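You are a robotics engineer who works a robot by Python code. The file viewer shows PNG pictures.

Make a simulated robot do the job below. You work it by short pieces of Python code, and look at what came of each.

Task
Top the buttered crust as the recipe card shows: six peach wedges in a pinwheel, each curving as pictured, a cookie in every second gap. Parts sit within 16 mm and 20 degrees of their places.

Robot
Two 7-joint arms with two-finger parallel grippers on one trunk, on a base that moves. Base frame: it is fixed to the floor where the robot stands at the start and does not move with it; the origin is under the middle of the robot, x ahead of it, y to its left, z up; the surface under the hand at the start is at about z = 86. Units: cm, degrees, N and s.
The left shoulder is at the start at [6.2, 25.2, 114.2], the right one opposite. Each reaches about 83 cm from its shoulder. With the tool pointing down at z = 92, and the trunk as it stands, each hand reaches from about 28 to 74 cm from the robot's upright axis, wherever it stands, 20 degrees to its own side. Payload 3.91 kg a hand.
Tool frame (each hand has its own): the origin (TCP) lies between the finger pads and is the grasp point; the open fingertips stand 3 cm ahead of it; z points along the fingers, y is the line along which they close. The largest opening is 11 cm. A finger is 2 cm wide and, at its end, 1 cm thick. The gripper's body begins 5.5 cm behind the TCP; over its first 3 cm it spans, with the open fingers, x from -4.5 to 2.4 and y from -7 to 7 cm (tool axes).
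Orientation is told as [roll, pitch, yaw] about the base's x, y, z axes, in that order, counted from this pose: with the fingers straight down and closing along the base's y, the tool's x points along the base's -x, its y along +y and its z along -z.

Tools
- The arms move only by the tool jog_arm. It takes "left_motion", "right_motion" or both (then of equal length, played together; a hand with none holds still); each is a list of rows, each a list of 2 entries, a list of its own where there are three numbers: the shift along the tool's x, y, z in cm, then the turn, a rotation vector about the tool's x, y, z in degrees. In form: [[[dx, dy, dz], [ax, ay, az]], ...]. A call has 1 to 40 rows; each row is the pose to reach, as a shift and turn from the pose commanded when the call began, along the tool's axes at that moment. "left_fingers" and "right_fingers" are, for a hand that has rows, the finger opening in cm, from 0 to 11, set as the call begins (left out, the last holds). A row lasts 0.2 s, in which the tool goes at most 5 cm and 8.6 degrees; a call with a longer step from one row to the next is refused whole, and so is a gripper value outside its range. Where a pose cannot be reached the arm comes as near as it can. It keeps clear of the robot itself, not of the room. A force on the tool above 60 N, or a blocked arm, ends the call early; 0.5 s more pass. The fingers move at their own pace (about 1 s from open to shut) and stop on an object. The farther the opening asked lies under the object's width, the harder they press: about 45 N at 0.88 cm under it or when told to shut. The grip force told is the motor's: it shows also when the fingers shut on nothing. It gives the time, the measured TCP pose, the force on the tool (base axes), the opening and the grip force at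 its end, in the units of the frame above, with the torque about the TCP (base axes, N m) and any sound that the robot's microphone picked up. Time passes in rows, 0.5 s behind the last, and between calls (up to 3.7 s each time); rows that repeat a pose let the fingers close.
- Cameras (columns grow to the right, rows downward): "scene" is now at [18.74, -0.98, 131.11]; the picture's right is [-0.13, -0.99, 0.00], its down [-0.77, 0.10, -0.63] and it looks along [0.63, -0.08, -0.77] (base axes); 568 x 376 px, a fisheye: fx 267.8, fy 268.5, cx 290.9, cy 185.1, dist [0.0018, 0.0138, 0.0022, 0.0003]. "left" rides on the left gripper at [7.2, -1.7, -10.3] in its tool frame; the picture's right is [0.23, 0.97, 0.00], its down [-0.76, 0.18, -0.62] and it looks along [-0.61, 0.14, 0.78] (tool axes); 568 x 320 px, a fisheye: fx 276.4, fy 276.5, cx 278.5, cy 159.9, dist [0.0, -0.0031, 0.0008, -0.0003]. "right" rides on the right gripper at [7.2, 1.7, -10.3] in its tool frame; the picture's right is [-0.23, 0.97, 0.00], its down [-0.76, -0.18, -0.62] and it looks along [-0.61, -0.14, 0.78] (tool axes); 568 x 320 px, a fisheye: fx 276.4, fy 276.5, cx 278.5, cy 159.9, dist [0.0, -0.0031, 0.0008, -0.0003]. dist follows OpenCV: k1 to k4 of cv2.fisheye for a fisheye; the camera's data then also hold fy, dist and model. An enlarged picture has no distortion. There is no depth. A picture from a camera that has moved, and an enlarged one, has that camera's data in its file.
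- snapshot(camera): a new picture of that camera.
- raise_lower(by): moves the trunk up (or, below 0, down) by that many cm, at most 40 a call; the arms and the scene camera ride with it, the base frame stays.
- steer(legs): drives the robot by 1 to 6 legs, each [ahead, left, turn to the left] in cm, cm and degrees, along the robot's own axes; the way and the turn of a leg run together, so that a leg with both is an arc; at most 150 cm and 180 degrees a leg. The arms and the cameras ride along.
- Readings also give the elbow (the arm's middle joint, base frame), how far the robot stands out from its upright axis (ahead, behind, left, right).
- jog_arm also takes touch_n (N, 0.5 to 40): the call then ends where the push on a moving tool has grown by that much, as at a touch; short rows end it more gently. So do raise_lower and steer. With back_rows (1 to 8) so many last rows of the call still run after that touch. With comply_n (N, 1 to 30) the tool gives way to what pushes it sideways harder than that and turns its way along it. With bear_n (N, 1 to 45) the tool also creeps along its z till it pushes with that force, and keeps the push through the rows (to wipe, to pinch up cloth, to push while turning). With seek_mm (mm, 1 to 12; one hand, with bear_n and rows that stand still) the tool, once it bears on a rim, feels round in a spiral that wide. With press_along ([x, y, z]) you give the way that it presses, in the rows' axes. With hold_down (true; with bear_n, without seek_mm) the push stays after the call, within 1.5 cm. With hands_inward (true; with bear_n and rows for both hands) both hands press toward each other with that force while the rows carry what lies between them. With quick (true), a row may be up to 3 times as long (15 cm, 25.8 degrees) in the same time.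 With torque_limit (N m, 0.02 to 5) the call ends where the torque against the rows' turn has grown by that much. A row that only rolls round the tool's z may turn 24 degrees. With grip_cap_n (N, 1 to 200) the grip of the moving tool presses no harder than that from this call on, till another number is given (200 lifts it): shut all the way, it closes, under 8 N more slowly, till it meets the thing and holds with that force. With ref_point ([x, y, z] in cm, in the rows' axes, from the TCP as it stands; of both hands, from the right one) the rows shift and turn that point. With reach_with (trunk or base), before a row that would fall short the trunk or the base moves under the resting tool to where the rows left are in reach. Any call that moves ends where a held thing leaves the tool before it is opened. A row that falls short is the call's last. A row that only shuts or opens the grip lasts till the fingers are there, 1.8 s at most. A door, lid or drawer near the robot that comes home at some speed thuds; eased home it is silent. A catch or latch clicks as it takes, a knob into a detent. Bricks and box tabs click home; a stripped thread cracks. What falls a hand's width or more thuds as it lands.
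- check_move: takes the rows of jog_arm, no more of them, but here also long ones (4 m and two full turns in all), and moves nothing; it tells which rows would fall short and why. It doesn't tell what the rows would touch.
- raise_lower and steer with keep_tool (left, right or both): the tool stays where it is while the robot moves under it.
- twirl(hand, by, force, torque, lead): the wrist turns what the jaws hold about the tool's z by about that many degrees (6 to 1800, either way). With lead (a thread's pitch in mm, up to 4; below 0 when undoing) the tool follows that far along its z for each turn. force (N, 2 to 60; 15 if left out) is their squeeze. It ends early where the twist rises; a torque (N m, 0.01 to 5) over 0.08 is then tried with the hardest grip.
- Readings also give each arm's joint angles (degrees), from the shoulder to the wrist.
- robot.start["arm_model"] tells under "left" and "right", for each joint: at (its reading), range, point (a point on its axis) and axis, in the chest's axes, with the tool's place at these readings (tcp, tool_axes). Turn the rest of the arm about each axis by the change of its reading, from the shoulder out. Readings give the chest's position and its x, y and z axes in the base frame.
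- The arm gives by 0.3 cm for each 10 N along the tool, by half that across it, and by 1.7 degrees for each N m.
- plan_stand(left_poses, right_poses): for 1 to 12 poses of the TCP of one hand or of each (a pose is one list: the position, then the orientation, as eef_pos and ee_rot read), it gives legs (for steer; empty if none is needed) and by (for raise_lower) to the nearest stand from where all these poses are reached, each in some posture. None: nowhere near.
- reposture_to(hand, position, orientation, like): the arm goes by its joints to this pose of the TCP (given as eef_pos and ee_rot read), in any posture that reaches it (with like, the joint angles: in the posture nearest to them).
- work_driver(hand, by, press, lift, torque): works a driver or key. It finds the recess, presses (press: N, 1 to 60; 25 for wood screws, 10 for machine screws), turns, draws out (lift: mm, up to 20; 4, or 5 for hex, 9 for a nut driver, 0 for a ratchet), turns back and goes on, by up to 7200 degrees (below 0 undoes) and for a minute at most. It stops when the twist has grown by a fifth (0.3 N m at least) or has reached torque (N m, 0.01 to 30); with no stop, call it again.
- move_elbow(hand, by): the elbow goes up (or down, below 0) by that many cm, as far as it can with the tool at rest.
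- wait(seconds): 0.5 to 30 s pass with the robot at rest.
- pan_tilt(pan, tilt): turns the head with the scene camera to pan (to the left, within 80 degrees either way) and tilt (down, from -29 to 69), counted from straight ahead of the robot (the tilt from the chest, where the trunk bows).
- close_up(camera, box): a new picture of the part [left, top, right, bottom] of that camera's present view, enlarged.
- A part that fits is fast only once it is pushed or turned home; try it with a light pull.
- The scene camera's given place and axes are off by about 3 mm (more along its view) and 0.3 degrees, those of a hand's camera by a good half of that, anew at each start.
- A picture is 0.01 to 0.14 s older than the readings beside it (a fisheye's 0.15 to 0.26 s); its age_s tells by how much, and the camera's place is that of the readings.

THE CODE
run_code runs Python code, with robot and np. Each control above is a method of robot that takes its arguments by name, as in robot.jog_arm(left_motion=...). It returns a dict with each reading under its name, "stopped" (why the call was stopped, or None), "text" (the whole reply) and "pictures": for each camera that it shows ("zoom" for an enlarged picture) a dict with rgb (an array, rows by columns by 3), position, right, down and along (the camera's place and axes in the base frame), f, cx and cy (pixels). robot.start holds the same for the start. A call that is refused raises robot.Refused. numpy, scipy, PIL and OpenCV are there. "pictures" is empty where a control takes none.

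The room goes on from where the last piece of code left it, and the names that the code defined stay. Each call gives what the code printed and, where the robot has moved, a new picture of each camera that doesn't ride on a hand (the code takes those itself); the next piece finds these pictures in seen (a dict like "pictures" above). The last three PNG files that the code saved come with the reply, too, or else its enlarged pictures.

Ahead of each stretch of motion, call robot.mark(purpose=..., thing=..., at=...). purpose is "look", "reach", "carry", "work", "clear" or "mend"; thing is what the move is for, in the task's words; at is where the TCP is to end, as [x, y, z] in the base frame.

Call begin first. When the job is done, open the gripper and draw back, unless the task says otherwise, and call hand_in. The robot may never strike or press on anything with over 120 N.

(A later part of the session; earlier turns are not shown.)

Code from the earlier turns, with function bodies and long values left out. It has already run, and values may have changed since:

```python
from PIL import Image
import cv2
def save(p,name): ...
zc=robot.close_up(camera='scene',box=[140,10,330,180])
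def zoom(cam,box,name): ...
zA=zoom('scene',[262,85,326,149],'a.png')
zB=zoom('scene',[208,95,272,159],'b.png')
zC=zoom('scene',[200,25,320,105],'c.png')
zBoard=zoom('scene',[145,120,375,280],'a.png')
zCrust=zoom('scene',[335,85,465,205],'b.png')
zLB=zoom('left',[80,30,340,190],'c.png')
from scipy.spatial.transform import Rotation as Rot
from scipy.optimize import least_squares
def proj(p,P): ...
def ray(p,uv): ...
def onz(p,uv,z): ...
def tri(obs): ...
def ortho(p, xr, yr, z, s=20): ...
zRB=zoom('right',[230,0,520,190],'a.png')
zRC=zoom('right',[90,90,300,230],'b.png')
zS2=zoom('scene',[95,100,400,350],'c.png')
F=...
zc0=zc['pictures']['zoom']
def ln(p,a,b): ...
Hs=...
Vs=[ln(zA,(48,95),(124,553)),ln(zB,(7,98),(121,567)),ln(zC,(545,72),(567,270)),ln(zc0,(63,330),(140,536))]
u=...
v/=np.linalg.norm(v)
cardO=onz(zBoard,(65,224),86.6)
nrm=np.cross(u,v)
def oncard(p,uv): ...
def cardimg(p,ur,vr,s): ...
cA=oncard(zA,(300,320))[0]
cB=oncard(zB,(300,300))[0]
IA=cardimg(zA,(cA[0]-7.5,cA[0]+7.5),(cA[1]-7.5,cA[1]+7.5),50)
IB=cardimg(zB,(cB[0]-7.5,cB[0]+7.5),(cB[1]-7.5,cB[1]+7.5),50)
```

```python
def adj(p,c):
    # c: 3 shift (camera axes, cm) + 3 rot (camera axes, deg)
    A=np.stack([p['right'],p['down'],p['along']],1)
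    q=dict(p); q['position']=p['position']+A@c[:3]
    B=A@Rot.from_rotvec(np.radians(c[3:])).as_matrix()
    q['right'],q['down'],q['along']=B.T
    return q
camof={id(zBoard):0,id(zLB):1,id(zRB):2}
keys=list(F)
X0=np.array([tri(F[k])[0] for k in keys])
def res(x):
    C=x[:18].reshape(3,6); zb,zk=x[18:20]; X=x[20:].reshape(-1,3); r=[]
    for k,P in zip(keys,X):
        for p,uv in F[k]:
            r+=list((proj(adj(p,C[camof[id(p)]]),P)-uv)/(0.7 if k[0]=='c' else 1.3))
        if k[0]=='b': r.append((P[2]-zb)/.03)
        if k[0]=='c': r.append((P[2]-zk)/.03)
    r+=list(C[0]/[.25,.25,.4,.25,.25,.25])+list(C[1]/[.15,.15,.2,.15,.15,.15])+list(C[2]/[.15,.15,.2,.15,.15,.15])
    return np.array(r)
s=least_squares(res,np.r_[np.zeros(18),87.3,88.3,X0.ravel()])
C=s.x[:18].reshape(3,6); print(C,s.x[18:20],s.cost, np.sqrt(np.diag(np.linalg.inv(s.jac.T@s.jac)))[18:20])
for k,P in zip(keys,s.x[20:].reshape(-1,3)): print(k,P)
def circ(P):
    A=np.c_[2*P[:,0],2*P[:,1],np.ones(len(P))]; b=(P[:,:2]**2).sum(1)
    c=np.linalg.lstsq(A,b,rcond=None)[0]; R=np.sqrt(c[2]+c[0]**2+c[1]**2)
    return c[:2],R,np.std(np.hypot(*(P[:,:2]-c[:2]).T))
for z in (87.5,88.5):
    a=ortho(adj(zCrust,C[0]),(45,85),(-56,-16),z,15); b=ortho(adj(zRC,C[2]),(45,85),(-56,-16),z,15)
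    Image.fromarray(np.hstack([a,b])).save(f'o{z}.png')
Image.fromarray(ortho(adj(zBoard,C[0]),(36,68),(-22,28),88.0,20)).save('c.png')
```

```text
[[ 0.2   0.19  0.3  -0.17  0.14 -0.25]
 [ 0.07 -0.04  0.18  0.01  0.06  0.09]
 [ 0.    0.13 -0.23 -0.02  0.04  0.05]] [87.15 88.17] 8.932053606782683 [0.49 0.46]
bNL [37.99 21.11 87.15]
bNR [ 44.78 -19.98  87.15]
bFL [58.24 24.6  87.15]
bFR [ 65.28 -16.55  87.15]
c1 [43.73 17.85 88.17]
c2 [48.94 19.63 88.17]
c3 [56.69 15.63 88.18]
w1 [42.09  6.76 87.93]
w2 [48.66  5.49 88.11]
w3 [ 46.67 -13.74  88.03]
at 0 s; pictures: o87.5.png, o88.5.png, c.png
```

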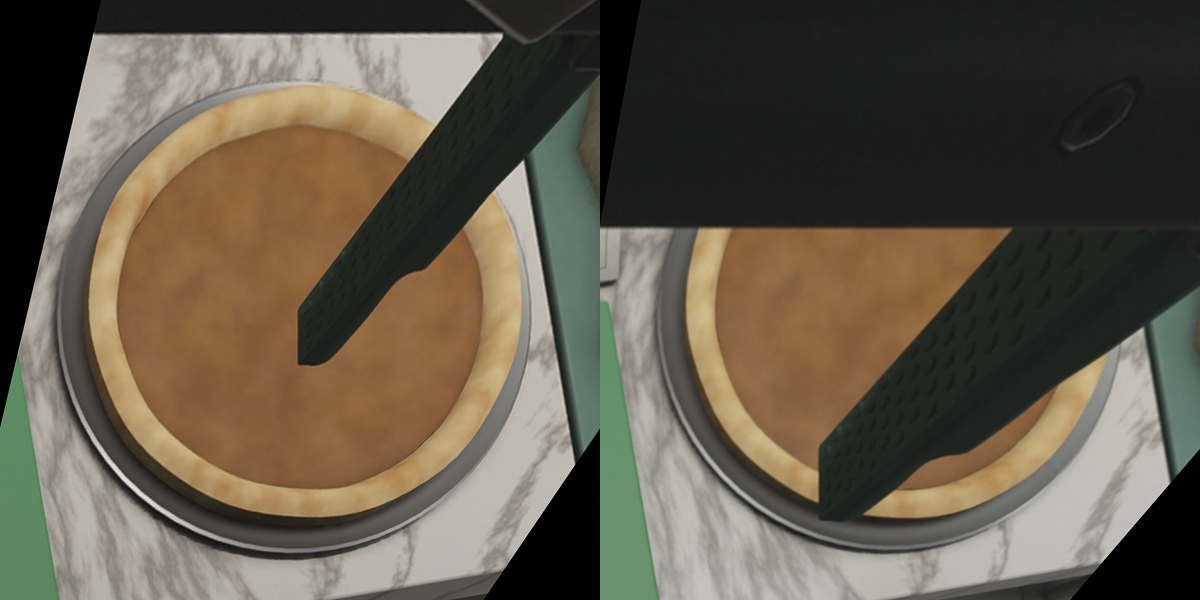

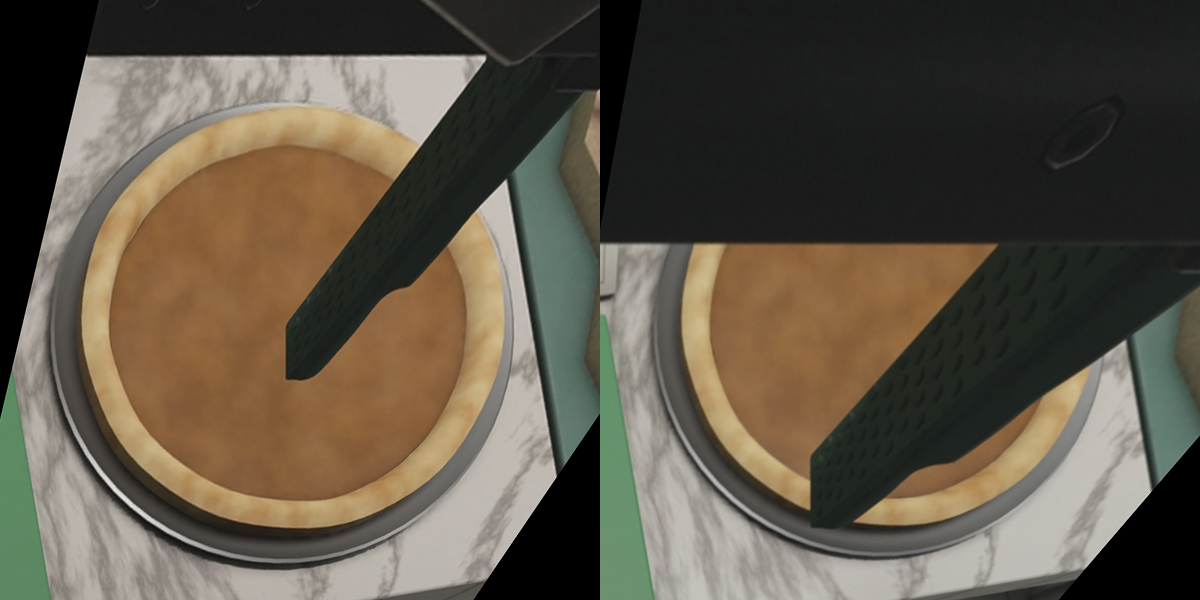

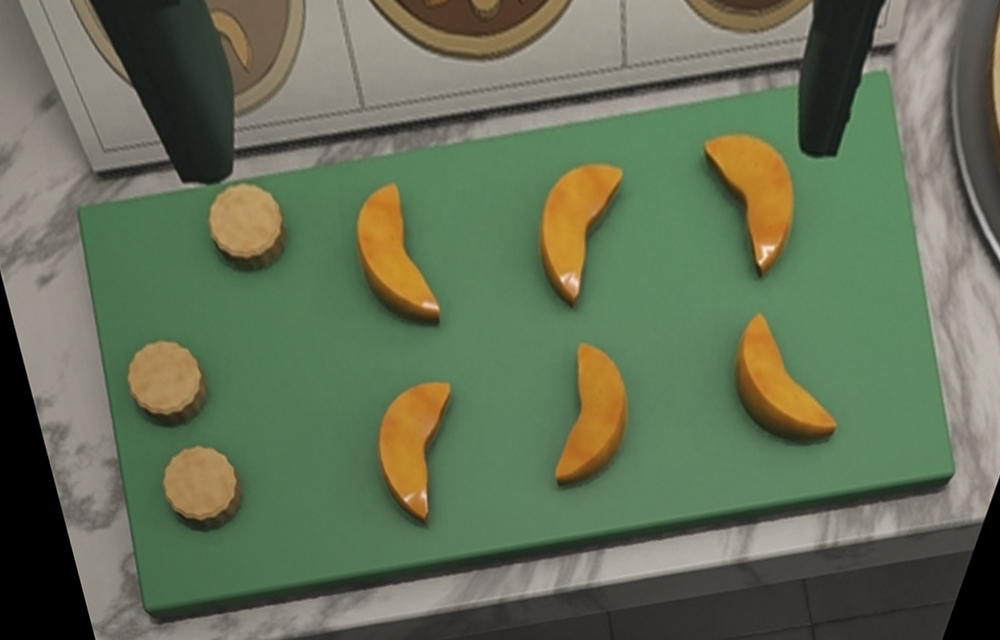

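```python
print('wall foot',onz(zS2,(35,470),0),onz(zS2,(72,352),0))
print('table edge',onz(zS2,(100,360),86),onz(zS2,(560,232),86))
def d2(a): return np.array([np.cos(np.radians(a)),np.sin(np.radians(a))])
def px(c,r): return np.array([68-r/20,28-c/20])
tips={'A':((394,184),(439,315),1),'B':((622,170),(572,297),1),'C':((705,144),(758,265),-1),'D':((449,383),(424,513),1),'E':((581,345),(557,476),-1),'F':((759,314),(835,425),1)}
W={}
for k,(a,b,sg) in tips.items():
    a=px(*a);b=px(*b); ang=np.degrees(np.arctan2(*(a-b)[::-1])); n=ang+90*sg
    W[k]=((a+b)/2+1.55*d2(n),n); print(k,W[k],np.linalg.norm(a-b))
CC=np.array([64.2,-35.8]); TY=9.6
def wt(k): 
    ph=TY-90+60*k; return CC+7.36*d2(ph)+0.35*d2(ph+90),ph+90
def ct(j):
    ph=TY-90+32+120*j; return CC+9.0*d2(ph),ph
R0m=np.diag([-1.,1,-1])
def Rof(rpy): return Rot.from_euler('xyz',rpy,degrees=True).as_matrix()@R0m
def rel(p0,Ra,p,Rb):
    return [list(map(float,Ra.T@(np.asarray(p)-p0))),list(map(float,np.degrees(Rot.from_matrix(Ra.T@Rb).as_rotvec())))]
seq=[('E',4,-10.4,-20.4),('B',0,-21.5,-80.4),('A',2,-161,-140.4),('C',5,-156.3,-140.4),('F',3,-145.6,-80.4),('D',1,-10.9,-20.4)]
poses=[]
for w,k,y0,y1 in seq:
    poses+= [(np.r_[W[w][0],90.3],y0),(np.r_[wt(k)[0],91],y1)]
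ck=[np.array([43.73,17.85]),np.array([48.94,19.63]),np.array([56.69,15.63])]
for j,(c,y0) in enumerate(zip(ck,(10,10,10))):
    t,ph=ct(j); y1=(ph+90)%180-180; print(j,t,ph,y1)
    poses+=[(np.r_[c,90.3],y0),(np.r_[t,91],y1)]
print(robot.plan_stand(right_poses=[list(map(float,np.r_[p,0,0,y])) for p,y in poses[1:12:2]+poses[12:]])['text'])
st=robot.start
p0=np.array(st['right_eef_pos']);Ra=Rof(st['right_ee_rot'])
def emu(bx,by,bh):
    Rz=Rot.from_euler('z',-bh,degrees=True).as_matrix()
    for part in (poses[:8],poses[8:12],poses[12:]):
        rows=[rel(p0,Ra,Rz@(p-[bx,by,0]),Rof([0,0,y-bh])) for p,y in part]
        try: print(robot.check_move(right_motion=rows)['text'])
        except robot.Refused as e: print('ref',e)
emu(6,0.5,9.6)
```

```text
wall foot [37.37 97.94  0.  ] [ 70.4  100.67   0.  ]
table edge [35.15 30.4  86.  ] [ 45.21 -30.33  86.  ]
A (array([55.02,  8.64]), np.float64(108.95818340510621)) 6.925676862227977
B (array([56.89, -0.41]), np.float64(68.51040120140101)) 6.824404735945841
C (array([58.4 , -9.99]), np.float64(-66.34578664908976)) 6.60492240681145
D (array([45.89,  7.7 ]), np.float64(79.11447294534126)) 6.619101147436863
E (array([47.2 , -1.97]), np.float64(-100.38180515923824)) 6.659016443890191
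F (array([ 48.65, -10.57]), np.float64(124.39884513634789)) 6.72625452982564
0 [ 70.18 -42.53] -48.400000000000006 -138.4
1 [ 67.04 -27.26] 71.6 -18.400000000000006
2 [ 55.38 -37.61] 191.6 -78.39999999999998
legs: [[22.5, 7.5, 0.0]]
by: 0.0
every row is in reach
every row is in reach
every row is in reach
at 0 s; pictures: scene
```

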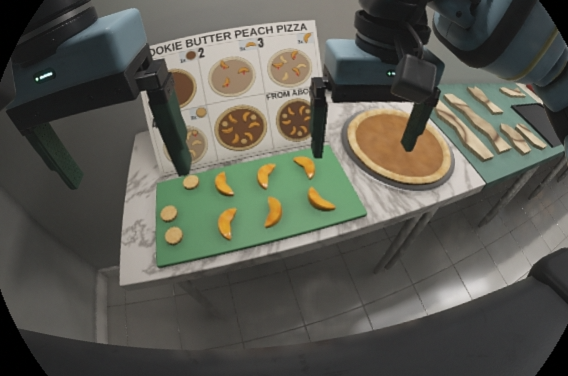

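```python
for b in [(3,0.5,9.6),(0,0,9.6),(8,0.7,9.6)]:
    print(b); emu(*b)
pl=np.array(st['left_eef_pos']);Rl=Rof(st['left_ee_rot'])
for tgt in ([33,36,117.6],[30,40,116]):
    print(robot.check_move(left_motion=[rel(pl,Rl,tgt,Rof([0,0,0]))])['text'])
am=st['arm_model']['right']
def fk(q,am=am):
    R=np.eye(3);t=np.zeros(3);pts=[]
    for i in range(7):
        a=np.array(am['axis'][i]);p=np.array(am['point'][i]);pts.append(R@p+t)
        Ri=Rot.from_rotvec(a/np.linalg.norm(a)*np.radians(q[i]-am['at'][i])).as_matrix()
        t=R@(p-Ri@p)+t;R=R@Ri
    return R@np.array(am['tcp'])+t,R@np.array(am['tool_axes']).T,np.array(pts)
def simik(poses,bx,by,bh,q):
    Rz=Rot.from_euler('z',bh,degrees=True).as_matrix()
    Rc=Rz@np.array(st['chest axes']).T; pc=Rz@np.array(st['chest position'])+[bx,by,0]
    lo,hi=np.array(am['range']).T
    for p,y in poses:
        def f(x):
            P,R,pts=fk(x)
            return np.r_[pc+Rc@P-p,30*Rot.from_matrix((Rc@R).T@Rof([0,0,y])).as_rotvec(),0.003*(x-q)]
        s=least_squares(f,q,bounds=(lo,hi)); q=s.x
        print(p,round(y),q.round(0),'elbow',(pc+Rc@fk(q)[2][3]).round(0),round(np.linalg.norm(s.fun[:6]),2))
simik(poses,8,0.7,9.6,np.array(am['at']))
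```

```text
(3, 0.5, 9.6)
every row is in reach
every row is in reach
every row is in reach
(0, 0, 9.6)
every row is in reach
every row is in reach
every row is in reach
(8, 0.7, 9.6)
every row is in reach
every row is in reach
right hand would fall short: row 1, 2 (row 1: the arm would meet the other arm; short by 10.8 cm and 0.0 degrees; another posture of the arm reaches the last pose; with reach_with the robot looks for a place from which the rows are in reach)
every row is in reach
left hand would fall short: row 1 (row 1: joint 1, 6 at its end (1 is at the shoulder); short by 2.5 cm and 0.0 degrees; another posture of the arm reaches the last pose; with reach_with the robot looks for a place from which the rows are in reach)
[47.2  -1.97 90.3 ] -10 [107.  31. -90. 123. -99.  90. -69.] elbow [ 50. -33. 110.] 0.0
[ 57.18 -33.56  91.  ] -20 [ 108.   78.  -88.  113.  -94.   85. -115.] elbow [ 33. -53. 113.] 0.0
[56.89 -0.41 90.3 ] -22 [109.  28. -89. 102. -97.  89. -75.] elbow [ 51. -31. 110.] 0.0
[ 65.77 -43.    91.  ] -80 [108.  72. -87.  84. -92.  85. -78.] elbow [ 36. -51. 113.] 0.0
[55.02  8.64 90.3 ] -161 [ 104.   13.  -84.   92. -101.   94.   69.] elbow [ 51. -22. 108.] 0.0
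[ 69.65 -30.84  91.  ] -140 [105.  57. -80.  83. -96.  89.  -5.] elbow [ 43. -46. 111.] 0.0
[58.4  -9.99 90.3 ] -156 [ 102.   42.  -81.  108. -100.   93.   51.] elbow [ 47. -39. 108.] 0.0
[ 58.75 -40.76  91.  ] -140 [101.  82. -80. 104. -93.  85.  -9.] elbow [ 31. -54. 113.] 0.0
[ 48.65 -10.57  90.3 ] -146 [ 101.   47.  -83.  129. -101.   93.   56.] elbow [ 46. -41. 108.] 0.0
[ 62.63 -28.6   91.  ] -80 [103.  65. -81. 102. -96.  89. -53.] elbow [ 39. -49. 111.] 0.0
[45.89  7.7  90.3 ] -11 [ 106.   14.  -88.  110. -100.   93.  -64.] elbow [ 51. -23. 108.] 0.0
[ 71.22 -38.04  91.  ] -20 [ 107.   60.  -83.   73.  -94.   87. -137.] elbow [ 42. -47. 112.] 0.0
[43.73 17.85 90.3 ] 10 [ 106.   -4.  -88.   93. -100.   93.  -84.] elbow [ 49. -12. 108.] 0.0
[ 70.18 -42.53  91.  ] -138 [105.  64. -80.  71. -95.  88. -25.] elbow [ 40. -48. 111.] 0.0
[48.94 19.63 90.3 ] 10 [109.  -6. -90.  80. -98.  90. -94.] elbow [ 49. -11. 110.] 0.0
[ 67.04 -27.26  91.  ] -18 [ 109.   58.  -87.   91.  -94.   87. -119.] elbow [ 43. -46. 112.] 0.0
[56.69 15.63 90.3 ] 10 [ 109.   -0.  -89.   74.  -97.   89. -106.] elbow [ 50. -15. 110.] 0.0
[ 55.38 -37.61  91.  ] -78 [109.  85. -89. 114. -94.  84. -63.] elbow [ 30. -54. 113.] 0.0
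at 0 s; pictures: scene
```

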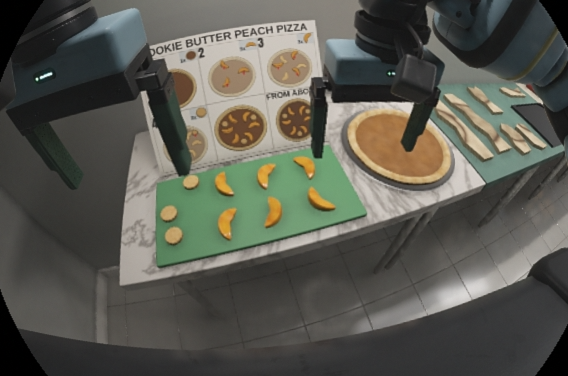

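```python
robot.mark(purpose='reach',thing='peach wedges and crust (stand square to the table)',at=[48.6,-5.7,111.3])
r=robot.steer(legs=[[6,0,9.5]])
print(r['text'])
last=r
zS_b=zoom('scene',[170,130,410,300],'a.png')
zL_b=zoom('left',[40,10,310,190],'b.png')
zR_b=zoom('right',[190,0,480,170],'c.png')
```

```text
t: 1.7
left_eef_pos: [38.14, 18.02, 117.58]
left_ee_rot: [-0.1, 0.0, 9.6]
left_force: [-0.3, -0.6, 0.5]
left_wrist_torque: [-0.02, -0.01, -0.01]
left_grip_width: 10.99
left_gripper_force: 0.0
left_joint angles: [149.1, 34.8, -83.8, 117.2, 125.8, -98.6, 86.7]
left_elbow: [29.13, 46.42, 130.21]
right_eef_pos: [48.61, -5.95, 111.42]
right_ee_rot: [0.0, 0.0, 9.5]
right_force: [0.3, -0.4, 0.0]
right_wrist_torque: [0.01, -0.04, -0.02]
right_grip_width: 11.01
right_gripper_force: 0.1
right_joint angles: [128.7, 35.1, -75.1, 113.3, -71.4, 105.7, -97.8]
right_elbow: [46.64, -35.0, 121.21]
trunk travel left (down, up): [-40.5, 10.9]
robot x, y, heading: [6.09, 0.54, 9.7]
stands out: [45.7, 28.9, 48.2, 48.9]
chest position: [10.33, 1.13, 115.14]
chest axes: [[0.8848, 0.1476, -0.442], [-0.1645, 0.9864, 0.0001], [0.436, 0.0726, 0.897]]
head pan, tilt: [-7.4, 50.7]
at 2 s; pictures: scene, a.png, b.png, c.png
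```

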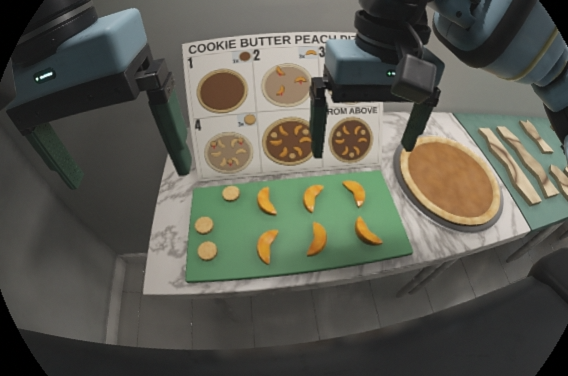

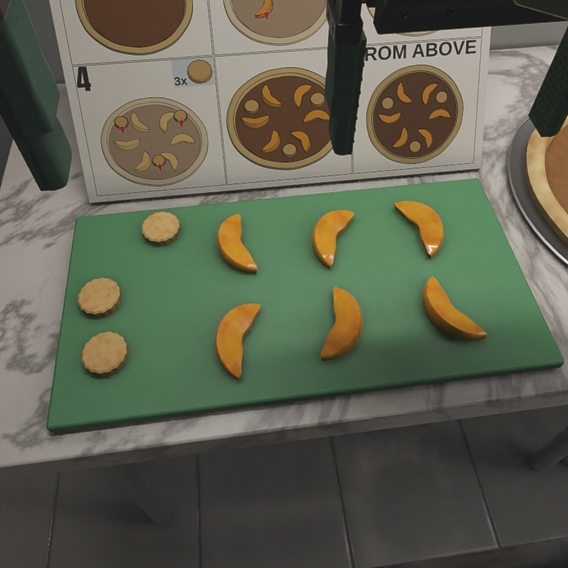

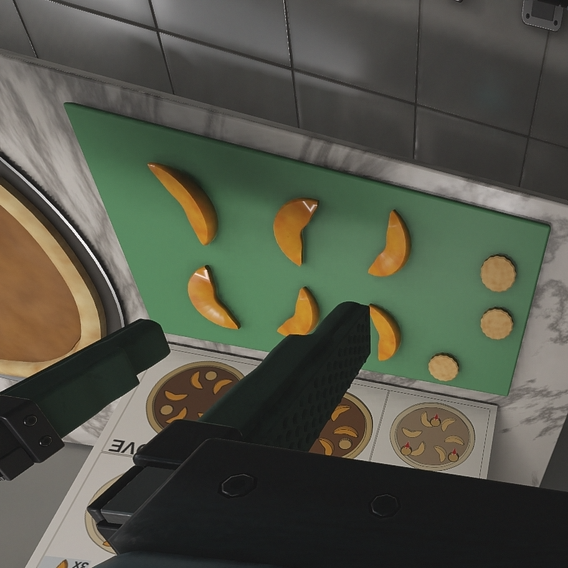

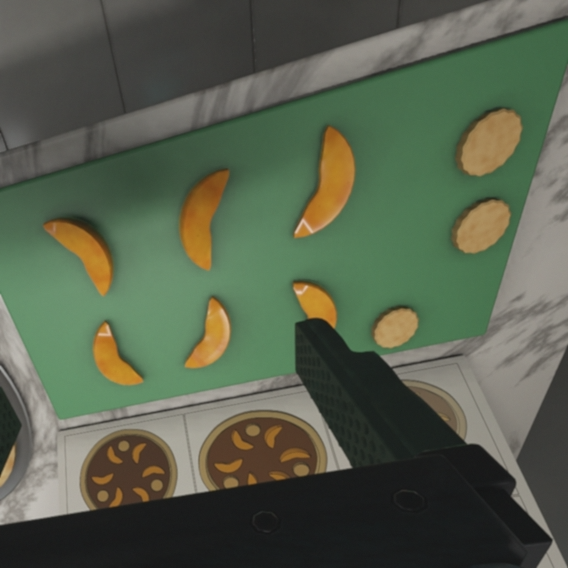

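```python
zA2=zoom('scene',[320,108,384,172],'a.png')
zCr2=zoom('scene',[385,120,512,240],'b.png')
add={'bNL':[(zS_b,(47,428)),(zL_b,(551,225))],
'bNR':[(zS_b,(564,361.5)),(zL_b,(63.5,102))],
'bFL':[(zS_b,(76,216.5)),(zL_b,(508,396)),(zR_b,(486.5,335))],
'bFR':[(zS_b,(478.5,178.5)),(zR_b,(59,420))],
'c1':[(zS_b,(104,352)),(zL_b,(499,274.5)),(zR_b,(491.5,142.5))],
'c2':[(zS_b,(98.5,295.5)),(zL_b,(497,324)),(zR_b,(483.5,226.5))],
'c3':[(zS_b,(160,226)),(zL_b,(443.5,367.5)),(zR_b,(397,328.5))],
'w1':[(zS_b,(239,376)),(zL_b,(393,210)),(zR_b,(330,126))],
'w2':[(zS_b,(260,304)),(zL_b,(368,273)),(zR_b,(294,237))],
'w3':[(zS_b,(486,334)),(zL_b,(148,165)),(zR_b,(44,226))]}
for k in add: F[k]=F[k]+add[k]
camof.update({id(zS_b):0,id(zL_b):1,id(zR_b):2})
def bundle():
    global keys,C,PT,ZB,ZK
    keys=list(F); X0=np.array([tri(F[k])[0] for k in keys])
    s=least_squares(res,np.r_[np.zeros(18),87.3,88.3,X0.ravel()])
    C=s.x[:18].reshape(3,6); ZB,ZK=s.x[18:20]; print(C,s.x[18:20],s.cost,len(s.fun), np.sqrt(np.diag(np.linalg.inv(s.jac.T@s.jac)))[18:20])
    PT=dict(zip(keys,s.x[20:].reshape(-1,3)))
    for k in keys: print(k,PT[k],[round(float(np.linalg.norm(proj(adj(p,C[camof[id(p)]]),PT[k])-uv)),1) for p,uv in F[k]])
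bundle()
c2_=oncard(zA2,(284,284))[0]
IA2=cardimg(zA2,(c2_[0]-7,c2_[0]+7),(c2_[1]-7,c2_[1]+7),50); Image.fromarray(IA2).save('a.png')
Image.fromarray(ortho(adj(zR_b,C[2]),(36,68),(-22,28),ZB+0.8,20)).save('c.png')
```

```text
[[ 0.32  0.22  0.37 -0.07 -0.07 -0.23]
 [ 0.09 -0.13  0.21 -0.1   0.07  0.17]
 [-0.04  0.18 -0.34  0.02  0.19  0.08]] [87.56 88.57] 36.5430398911316 137 [0.23 0.22]
bNL [37.82 20.96 87.56] [1.1, 0.8, 2.1, 1.7, 2.1]
bNR [ 44.65 -19.78  87.56] [0.8, 2.4, 0.5, 1.2, 1.7]
bFL [58.06 24.55 87.56] [1.4, 1.6, 0.2, 1.0, 0.9, 2.0]
bFR [ 65.03 -16.41  87.56] [1.6, 1.6, 1.0, 0.8]
c1 [43.57 17.78 88.56] [0.1, 0.5, 1.2, 0.6, 1.1, 1.0]
c2 [48.75 19.56 88.57] [0.6, 0.5, 0.8, 0.7, 0.8, 0.7]
c3 [56.49 15.59 88.58] [0.5, 0.5, 0.6, 0.9, 0.9, 0.8]
w1 [41.98  6.73 88.35] [0.9, 2.0, 0.4, 1.2, 1.0, 0.4]
w2 [48.59  5.49 88.37] [0.3, 1.2, 0.7, 0.1, 1.8, 0.6]
w3 [ 46.63 -13.65  88.25] [0.8, 1.5, 0.4, 0.5, 2.1, 0.6]
at 2 s; pictures: b.png, a.png, c.png
```

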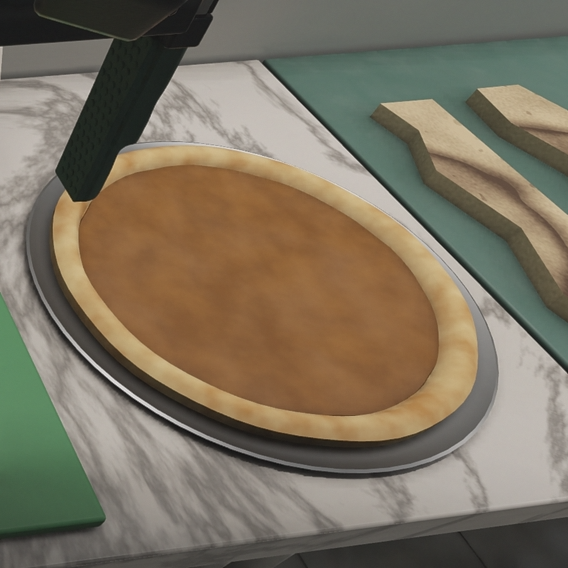

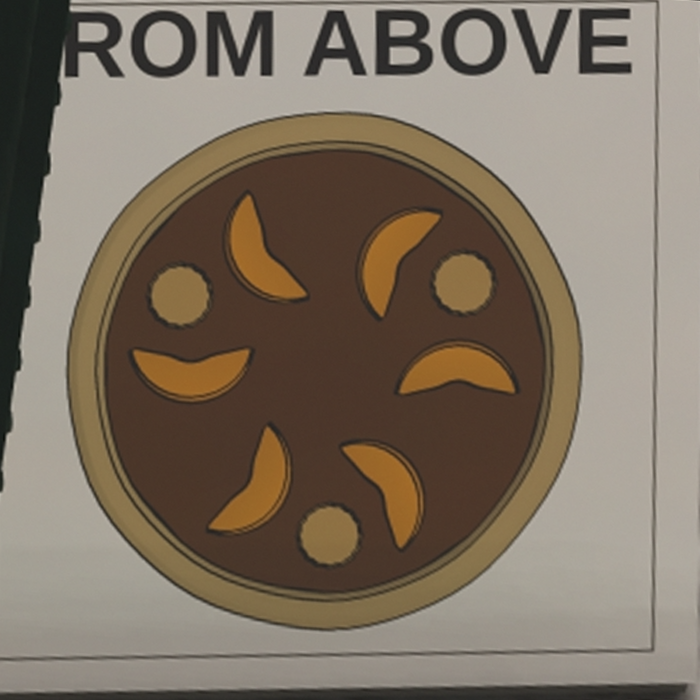

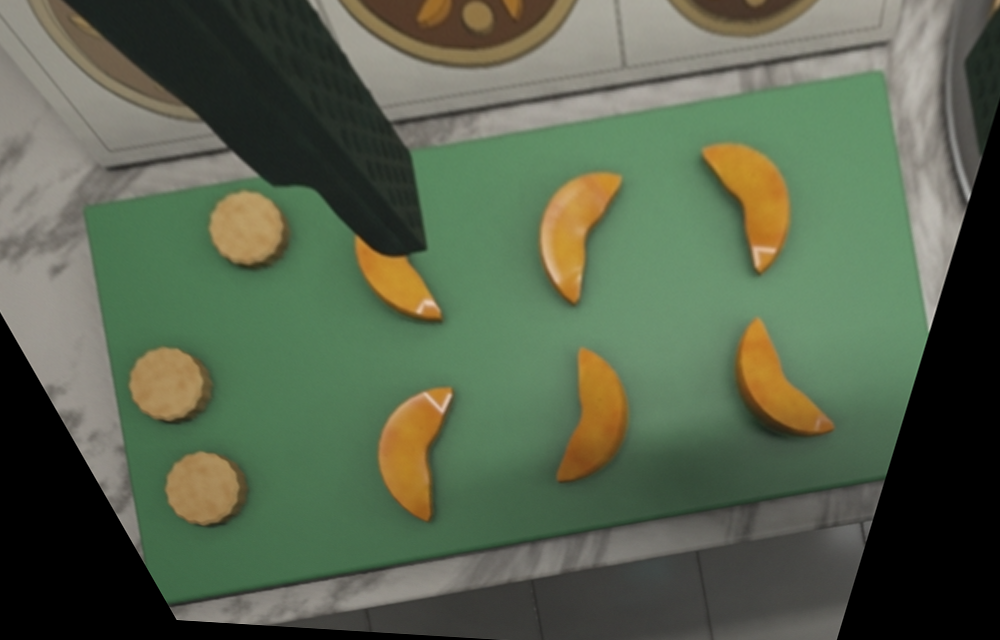

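```python
from scipy.ndimage import gaussian_filter1d
tips.update({'B':((622,175),(575,300),1),'C':((702,149),(759,268),-1),'D':((452,388),(428,520),1),'E':((581,348),(558,479),-1),'F':((758,318),(833,428),1),'A':((395,189),(441,318),1)})
for k,(a,b,sg) in tips.items():
    a=px(*a);b=px(*b); ang=np.degrees(np.arctan2(*(a-b)[::-1])); n=ang+90*sg
    W[k]=((a+b)/2+1.55*d2(n),n); print(k,W[k],np.linalg.norm(a-b))
cmd=np.r_[last['right_eef_pos'],last['right_ee_rot'][2]]   # commanded x,y,z,yaw of right hand
def ease(n):
    t=np.arange(1,n+1)/n; return 0.35*t+0.65*(1-np.cos(np.pi*t))/2
def line(a,b,step=3.5,astep=7.5,nmin=2):
    a=np.asarray(a,float);b=np.asarray(b,float)
    n=max(nmin,int(np.ceil(1.38*max(np.linalg.norm((b-a)[:3])/step,abs(b[3]-a[3])/astep))))
    return a+ease(n)[:,None]*(b-a)
def rows_of(path,c):
    Ra=Rof([0,0,c[3]])
    return [rel(c[:3],Ra,q[:3],Rof([0,0,q[3]])) for q in path]
def show(r):
    print('t',r['t'],'pos',r['right_eef_pos'],'rot',r['right_ee_rot'],'F',r['right_force'],'w',r['right_grip_width'],'gf',r['right_gripper_force'],'q',r['right_joint angles'],'elb',r['right_elbow'],'stop',r['stopped'],[l for l in r['text'].split('\n') if l.split(':')[0] not in robot.start])
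def run(path,**kw):
    global cmd,last
    r=robot.jog_arm(right_motion=rows_of(path,cmd),**kw); last=r
    if r['stopped']:
        y=r['right_ee_rot'][2]; y+=360*round((path[-1][3]-y)/360); cmd=np.r_[r['right_eef_pos'],y]
    else: cmd=np.array(path[-1],float)
    print('cmd',cmd); show(r); return r
def mark(purpose,thing,at): robot.mark(purpose=purpose,thing=thing,at=[round(float(a),2) for a in at[:3]])
g=np.r_[W['E'][0],94.5,W['E'][1]+90]
path=line(cmd,g,nmin=9)
cl=np.r_[last['left_eef_pos'],last['left_ee_rot'][2]]
lp=cl+ease(len(path))[:,None]*(np.array([32.7,41.5,117.6,cl[3]])-cl)
chk=robot.check_move(right_motion=rows_of(path,cmd),left_motion=rows_of(lp,cl))['text']; print(chk,len(path))
if chk.startswith('every'):
    mark('reach','first peach wedge',np.r_[g[:2],90.5])
    r=run(path,left_motion=rows_of(lp,cl),right_fingers=4.6)
    print(r['left_eef_pos'],r['left_elbow'],r['chest position'])
    h1=robot.snapshot(camera='right')['pictures']['right']; save(h1,'a.png')
    zR_c=zoom('right',[130,30,430,230],'b.png')
    zS_c=zoom('scene',[270,170,370,270],'c.png')
```

```text
A (array([54.8 ,  8.56]), np.float64(109.62568271477937)) 6.847809868855878
B (array([56.67, -0.47]), np.float64(69.39373938616316)) 6.67720001198107
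C (array([58.24, -9.92]), np.float64(-64.40597075400115)) 6.597347952018293
D (array([45.58,  7.52]), np.float64(79.69515353123394)) 6.70820393249937
E (array([47.06, -2.  ]), np.float64(-99.95807059846099)) 6.650187967268298
F (array([ 48.48, -10.49]), np.float64(124.28687697720898)) 6.656763477847174
every row is in reach 9
cmd [47.06 -2.   94.5  -9.96]
t 4.0 pos [47.22, -1.89, 94.38] rot [0.0, 0.2, -10.0] F [0.2, -0.8, -0.7] w 4.59 gf 0.0 q [116.9, 31.0, -92.1, 119.1, -90.2, 88.3, -72.4] elb [48.28, -32.79, 114.41] stop None ["left joints allow a turn about the tool's z of: [220.0, -120.0]", "right joints allow a turn about the tool's z of: [240.0, -100.0]"]
[32.87, 41.42, 117.52] [11.5, 58.87, 122.24] [10.41, 1.15, 115.01]
at 4 s; pictures: scene, a.png, b.png, c.png
```

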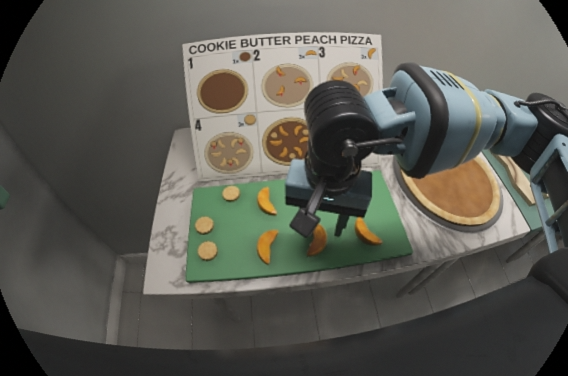

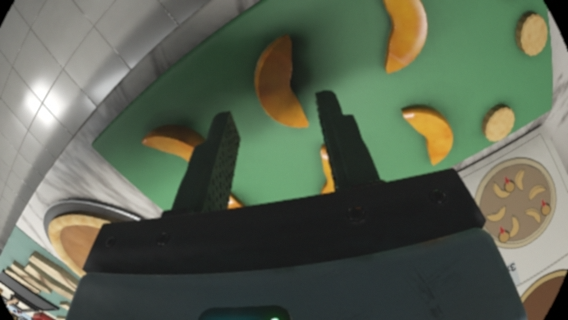

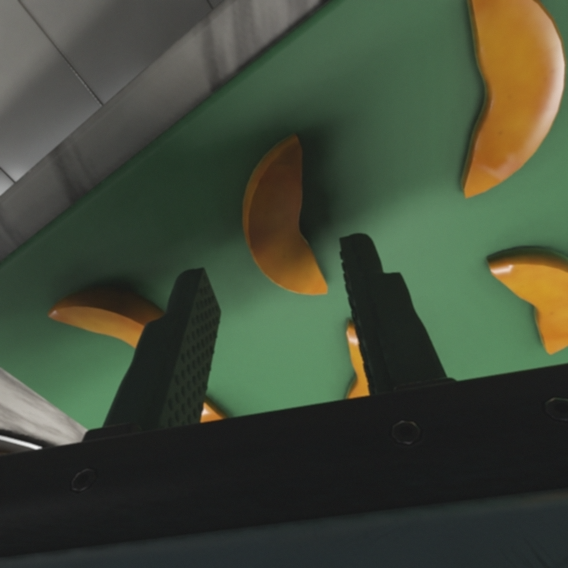

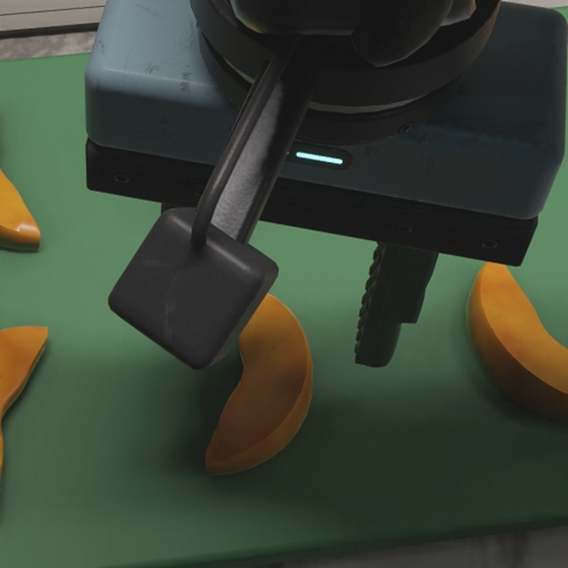

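```python
zR_d=zoom('right',[470,0,568,160],'a.png')
zR_c2=zoom('right',[130,30,430,230],'b.png')
print(zR_c['position'],zR_c2['position'],zR_c['along'],zR_c2['along'])
print(robot.snapshot(camera='right')['text'])
def toolpt(r,v): return np.array(r['right_eef_pos'])+np.asarray(v)@Rof(r['right_ee_rot']).T
tp=toolpt(last,[[1,-2.3,3],[-1,-2.3,3],[1,2.3,3],[-1,2.3,3]])
print(proj(zR_c,tp),proj(adj(zR_c,C[2]),tp))
print(proj(zS_c,tp),proj(adj(zS_c,C[0]),tp))
tp=toolpt(st,[[1,-5.5,3],[-1,-5.5,3]]);print(proj(zRC,tp),proj(adj(zRC,C[2]),tp),proj(zCrust,tp),proj(adj(zCrust,C[0]),tp))
a=ortho(adj(zR_c2,C[2]),(36,68),(-22,28),ZB+0.8,20).astype(float);b=ortho(adj(zR_b,C[2]),(36,68),(-22,28),ZB+0.8,20)
Image.fromarray(((a+b)/2).astype(np.uint8)).save('c.png')
```

```text
[ 40.53   1.03 104.75] [ 40.53   1.03 104.75] [ 0.57 -0.24 -0.79] [ 0.57 -0.24 -0.79]
taken
[[207.33 259.74]
 [225.09 307.33]
 [340.72 230.99]
 [348.68 282.89]] [[208.39 256.82]
 [225.65 303.64]
 [338.69 228.55]
 [346.56 279.47]]
[[356.54 376.55]
 [363.18 320.63]
 [208.52 348.63]
 [219.09 294.2 ]] [[348.64 370.88]
 [355.81 314.67]
 [199.61 342.15]
 [210.76 287.49]]
[[289.34 188.56]
 [323.79 253.72]] [[293.38 183.93]
 [326.79 248.15]] [[261.27 349.91]
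 [239.1  312.89]] [[258.88 343.04]
 [236.77 305.76]]
at 4 s; pictures: a.png, b.png, c.png
```

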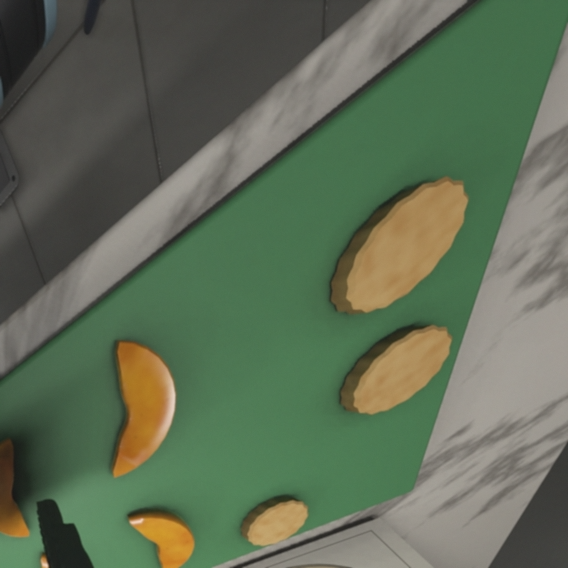

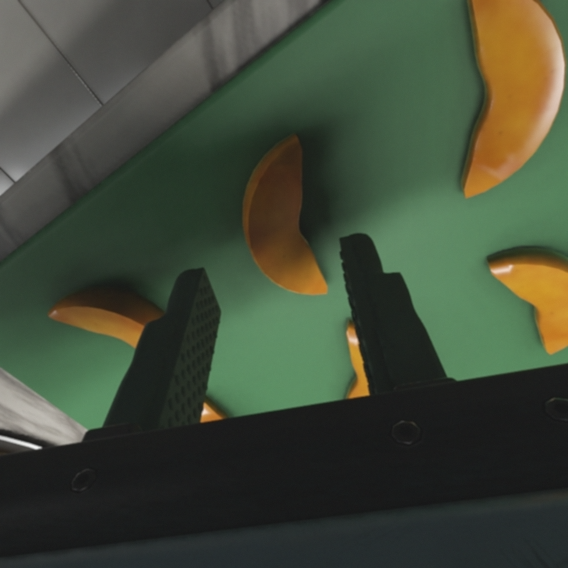

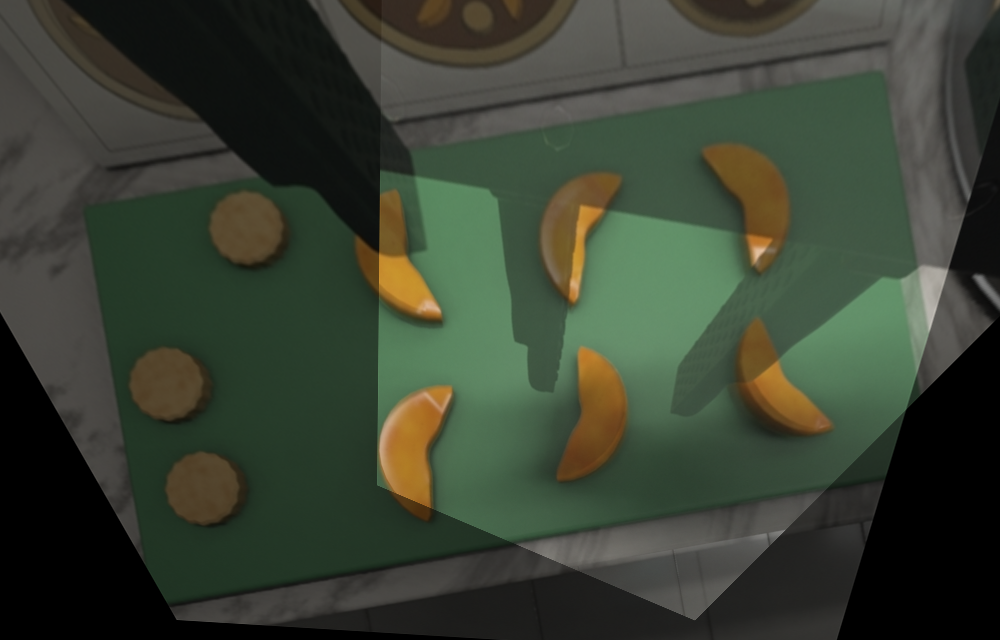

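```python
add={'bFL':[(zR_d,(414,489))],'c1':[(zR_d,(404,246))],'c2':[(zR_d,(400,371))],'c3':[(zR_d,(277.5,523))],'w1':[(zR_d,(119,342))],'w2':[(zR_c2,(465,198))],'w3':[(zR_c2,(49,316))]}
for k in add: F[k]=F[k]+add[k]
F['w4']=[(zR_c2,(297,135)),(zS_c,(206,466)),(zR_b,(229,171)),(zL_b,(319,202)),(zS_b,(321,355))]
F['w5']=[(zR_c2,(328,294)),(zR_b,(210,270)),(zL_b,(301,266)),(zS_b,(334,287))]
camof.update({id(zR_d):2,id(zR_c2):2,id(zS_c):0})
bundle()
for uv1,uv2 in (((205,268),(356,362)),):
    X,e=tri([(adj(zR_c2,C[2]),uv1),(adj(zS_c,C[0]),uv2)]); print('tip',(X-last['right_eef_pos'])@Rof(last['right_ee_rot']),e)
for uv1,uv2 in (((286,199),(265,333)),((319,259),(243,297))):
    X,e=tri([(adj(zRC,C[2]),uv1),(adj(zCrust,C[0]),uv2)]); print('tip',(X-st['right_eef_pos'])@Rof(st['right_ee_rot']),e)
for zt in (2.4,2.6,2.8,3):
    print(zt,[(onz(adj(zR_c2,C[2]),uv,last['right_eef_pos'][2]-zt)-last['right_eef_pos'])@Rof(last['right_ee_rot']) for uv in ((205,268),(221,312),(340,238))])
```

```text
[[ 0.36  0.26  0.33 -0.05  0.05 -0.28]
 [ 0.03 -0.16  0.2  -0.08  0.02  0.14]
 [-0.1   0.16 -0.43 -0.05 -0.03  0.08]] [87.4  88.39] 45.735856002705816 169 [0.18 0.16]
bNL [37.84 20.88 87.4 ] [1.0, 0.9, 2.3, 1.7, 2.1]
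bNR [ 44.69 -20.02  87.41] [0.8, 2.5, 0.2, 1.3, 1.9]
bFL [58.14 24.46 87.41] [1.5, 1.7, 0.7, 1.0, 0.9, 1.9, 0.5]
bFR [ 65.17 -16.68  87.4 ] [2.0, 1.6, 0.8, 0.7]
c1 [43.59 17.7  88.39] [0.2, 0.7, 1.2, 0.5, 1.3, 0.8, 0.8]
c2 [48.82 19.47 88.39] [0.5, 0.6, 0.6, 0.7, 0.8, 1.1, 0.4]
c3 [56.58 15.5  88.4 ] [0.5, 0.5, 0.4, 0.9, 1.1, 0.9, 0.2]
w1 [42.02  6.59 88.18] [0.8, 2.1, 0.9, 1.1, 1.1, 1.5, 1.4]
w2 [48.66  5.33 88.27] [0.9, 1.7, 1.2, 0.3, 1.5, 0.7, 1.3]
w3 [ 46.68 -13.86  88.13] [1.1, 1.8, 0.8, 0.7, 2.1, 0.7, 1.5]
w4 [44.02  0.05 88.17] [0.7, 0.4, 0.5, 0.2, 1.6]
w5 [50.62 -1.11 88.43] [0.9, 0.5, 0.1, 1.1]
tip [ 0.77 -2.62  2.78] [0.0, 0.0]
tip [ 0.82 -5.86  2.73] [0.01, 0.01]
tip [-1.03 -5.79  2.64] [0.02, 0.02]
2.4 [array([ 0.95, -2.5 ,  2.4 ]), array([-0.91, -2.53,  2.4 ]), array([0.99, 2.17, 2.4 ])]
2.6 [array([ 0.85, -2.57,  2.6 ]), array([-1.03, -2.6 ,  2.6 ]), array([0.89, 2.17, 2.6 ])]
2.8 [array([ 0.76, -2.63,  2.8 ]), array([-1.16, -2.66,  2.8 ]), array([0.8 , 2.18, 2.8 ])]
3 [array([ 0.66, -2.69,  3.  ]), array([-1.28, -2.72,  3.  ]), array([0.7 , 2.19, 3.  ])]
at 4 s; pictures: none, as the robot has not moved
```

```python
fing=[(zR_c2,(205,268),dict(last),(1,-1),2),(zR_c2,(221,312),dict(last),(-1,-1),2),(zR_c2,(340,238),dict(last),(1,1),2),(zS_c,(356,362),dict(last),(1,-1),0),
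(zRC,(286,199),st,(1,-1),2),(zRC,(319,259),st,(-1,-1),2),(zCrust,(265,333),st,(1,-1),0),(zCrust,(243,297),st,(-1,-1),0)]
res0=res
def res(x):
    C=x[:18].reshape(3,6); r=list(res0(x))
    for p,uv,s_,(sx,sy),ci in fing:
        r+=list((proj(adj(p,C[ci]),toolpt(s_,[sx*0.93,sy*(s_['right_grip_width']/2+0.1),2.9]))-uv)/3)
    return np.array(r)
bundle()
g=np.array([46.9,-2.0,90.45,-10])
mark('reach','first peach wedge',g)
r=run(line(cmd,g,step=1.5),touch_n=4)
if not r['stopped']:
    r=run([cmd.copy()],right_fingers=0,grip_cap_n=8)
z_=zoom('right',[180,50,380,230],'a.png'); z_=zoom('scene',[270,180,370,280],'b.png')
```

```text
[[ 0.25  0.43  0.53 -0.07 -0.01 -0.26]
 [ 0.1  -0.26  0.38 -0.04  0.12  0.17]
 [ 0.05 -0.1  -0.33 -0.14 -0.03  0.1 ]] [87.22 88.21] 51.75567800584862 185 [0.15 0.13]
bNL [37.79 21.01 87.22] [1.2, 0.9, 2.4, 1.8, 2.3]
bNR [ 44.64 -19.82  87.23] [0.8, 2.5, 0.0, 1.1, 2.0]
bFL [58.07 24.6  87.23] [1.5, 1.6, 0.7, 0.9, 0.9, 2.0, 0.5]
bFR [ 65.08 -16.49  87.22] [2.1, 1.5, 0.7, 0.8]
c1 [43.54 17.83 88.21] [0.3, 0.8, 1.1, 0.5, 1.3, 1.2, 0.6]
c2 [48.75 19.61 88.21] [0.4, 0.6, 0.7, 0.7, 0.8, 1.3, 0.5]
c3 [56.51 15.65 88.22] [0.6, 0.4, 0.3, 0.8, 1.1, 0.9, 0.2]
w1 [41.96  6.74 88.03] [0.8, 2.1, 0.8, 1.0, 1.1, 1.7, 1.5]
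w2 [48.58  5.49 88.12] [0.8, 1.7, 1.0, 0.5, 1.5, 0.9, 1.3]
w3 [ 46.63 -13.67  87.93] [1.1, 1.6, 0.8, 0.7, 2.3, 1.1, 1.6]
w4 [43.96  0.23 88.  ] [0.9, 0.5, 0.5, 0.2, 1.6]
w5 [50.54 -0.92 88.27] [1.1, 0.8, 0.1, 1.2]
cmd [ 46.9   -2.    90.45 -10.  ]
t 6.0 pos [46.96, -1.86, 90.47] rot [0.0, 0.2, -10.0] F [-0.1, -0.1, 0.8] w 4.59 gf 0.0 q [112.8, 30.8, -95.0, 118.9, -95.7, 85.6, -72.1] elb [48.46, -32.72, 112.23] stop None ["right joints allow a turn about the tool's z of: [240.0, -100.0]"]
cmd [ 46.9   -2.    90.45 -10.  ]
t 7.7 pos [47.16, -1.99, 90.53] rot [0.0, 0.2, -10.0] F [-0.2, -0.2, 0.8] w 2.54 gf 6.0 q [112.9, 30.8, -94.9, 118.8, -95.6, 85.7, -72.2] elb [48.32, -32.65, 112.21] stop None ['left_mean force: [-0.05, -0.16, 0.07]', 'right_mean force: [-0.05, -0.03, 0.05]', "right joints allow a turn about the tool's z of: [240.0, -100.0]"]
at 8 s; pictures: scene, a.png, b.png
```

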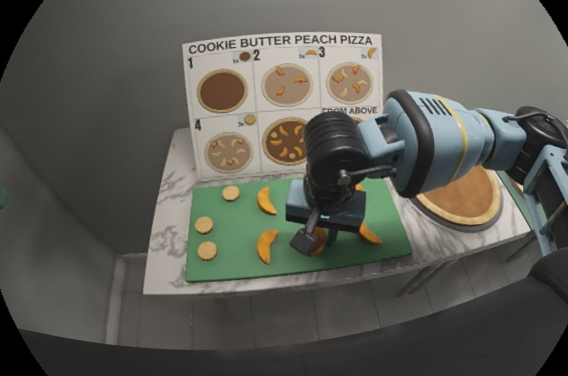

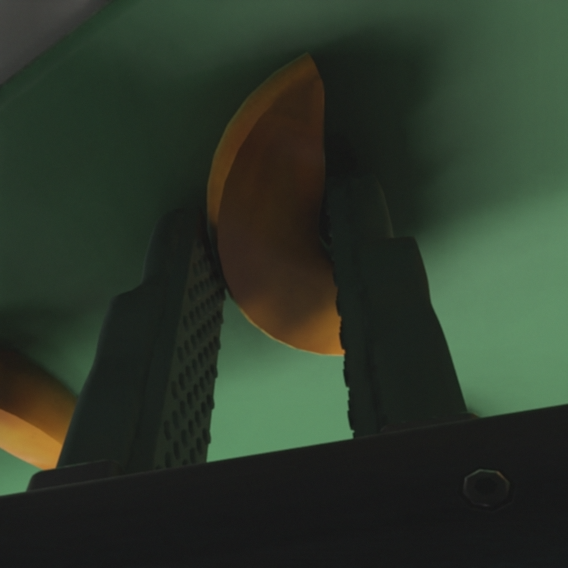

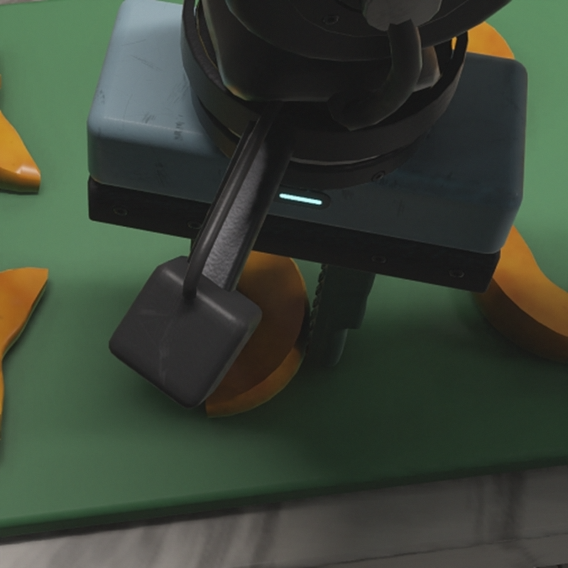

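```python
def fitcirc(obs,z0=88):
    def f(x):
        return np.concatenate([np.hypot(*(onz(adj(p,C[ci]),np.array(uv,float),x[2])[:,:2]-x[:2]).T)-x[3] for p,ci,uv in obs])
    s=least_squares(f,[64,-36,z0,14]); return s.x,np.std(s.fun)
pan=[(zCr2,0,[(28,250),(60,322),(120,388),(200,438),(280,463),(350,470),(430,456),(480,420),(497,370),(480,300),(410,226),(300,167),(200,142)]),
(zCrust,0,[(23,300),(45,360),(100,413),(160,441),(250,465),(340,472),(420,453),(465,415),(480,360),(450,275),(200,176),(100,185),(45,225)]),
(zRC,2,[(95,300),(120,232),(170,199),(250,182),(330,191),(410,224),(470,275),(500,330)])]
print(fitcirc(pan))
near=[(zCr2,0,[(80,250),(100,300),(150,350),(220,392),(300,413),(360,414)]),(zCrust,0,[(75,290),(100,340),(150,380),(220,409),(300,421),(370,409)]),(zRC,2,[(160,282),(190,254),(330,248),(380,267),(430,308),(458,360)])]
print(fitcirc(near))
def drawc(im,c,R,xr,yr,s,col=(0,0,255)):
    cv2.circle(im,(int((yr[1]-c[1])*s*16),int((xr[1]-c[0])*s*16)),int(R*s*16),col,1,cv2.LINE_AA,4)
pc=fitcirc(pan)[0]
for nm,z,Rs in (('a',pc[2],[pc[3]]),('b',87.6,[12.2]),('c',88.3,[12.4,14.1])):
    ims=[]
    for p,ci in ((zCr2,0),(zRC,2)):
        im=ortho(adj(p,C[ci]),(46,82),(-54,-18),z,17)
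        for R_ in Rs: drawc(im,pc,R_,(46,82),(-54,-18),17)
        ims.append(im)
    Image.fromarray(np.hstack(ims)).save(nm+'.png')
```

```text
(array([ 64.76, -36.09,  86.65,  16.09]), np.float64(0.24023666920102338))
(array([ 65.19, -36.51,  86.64,  12.34]), np.float64(0.13607801297572802))
at 8 s; pictures: a.png, b.png, c.png
```

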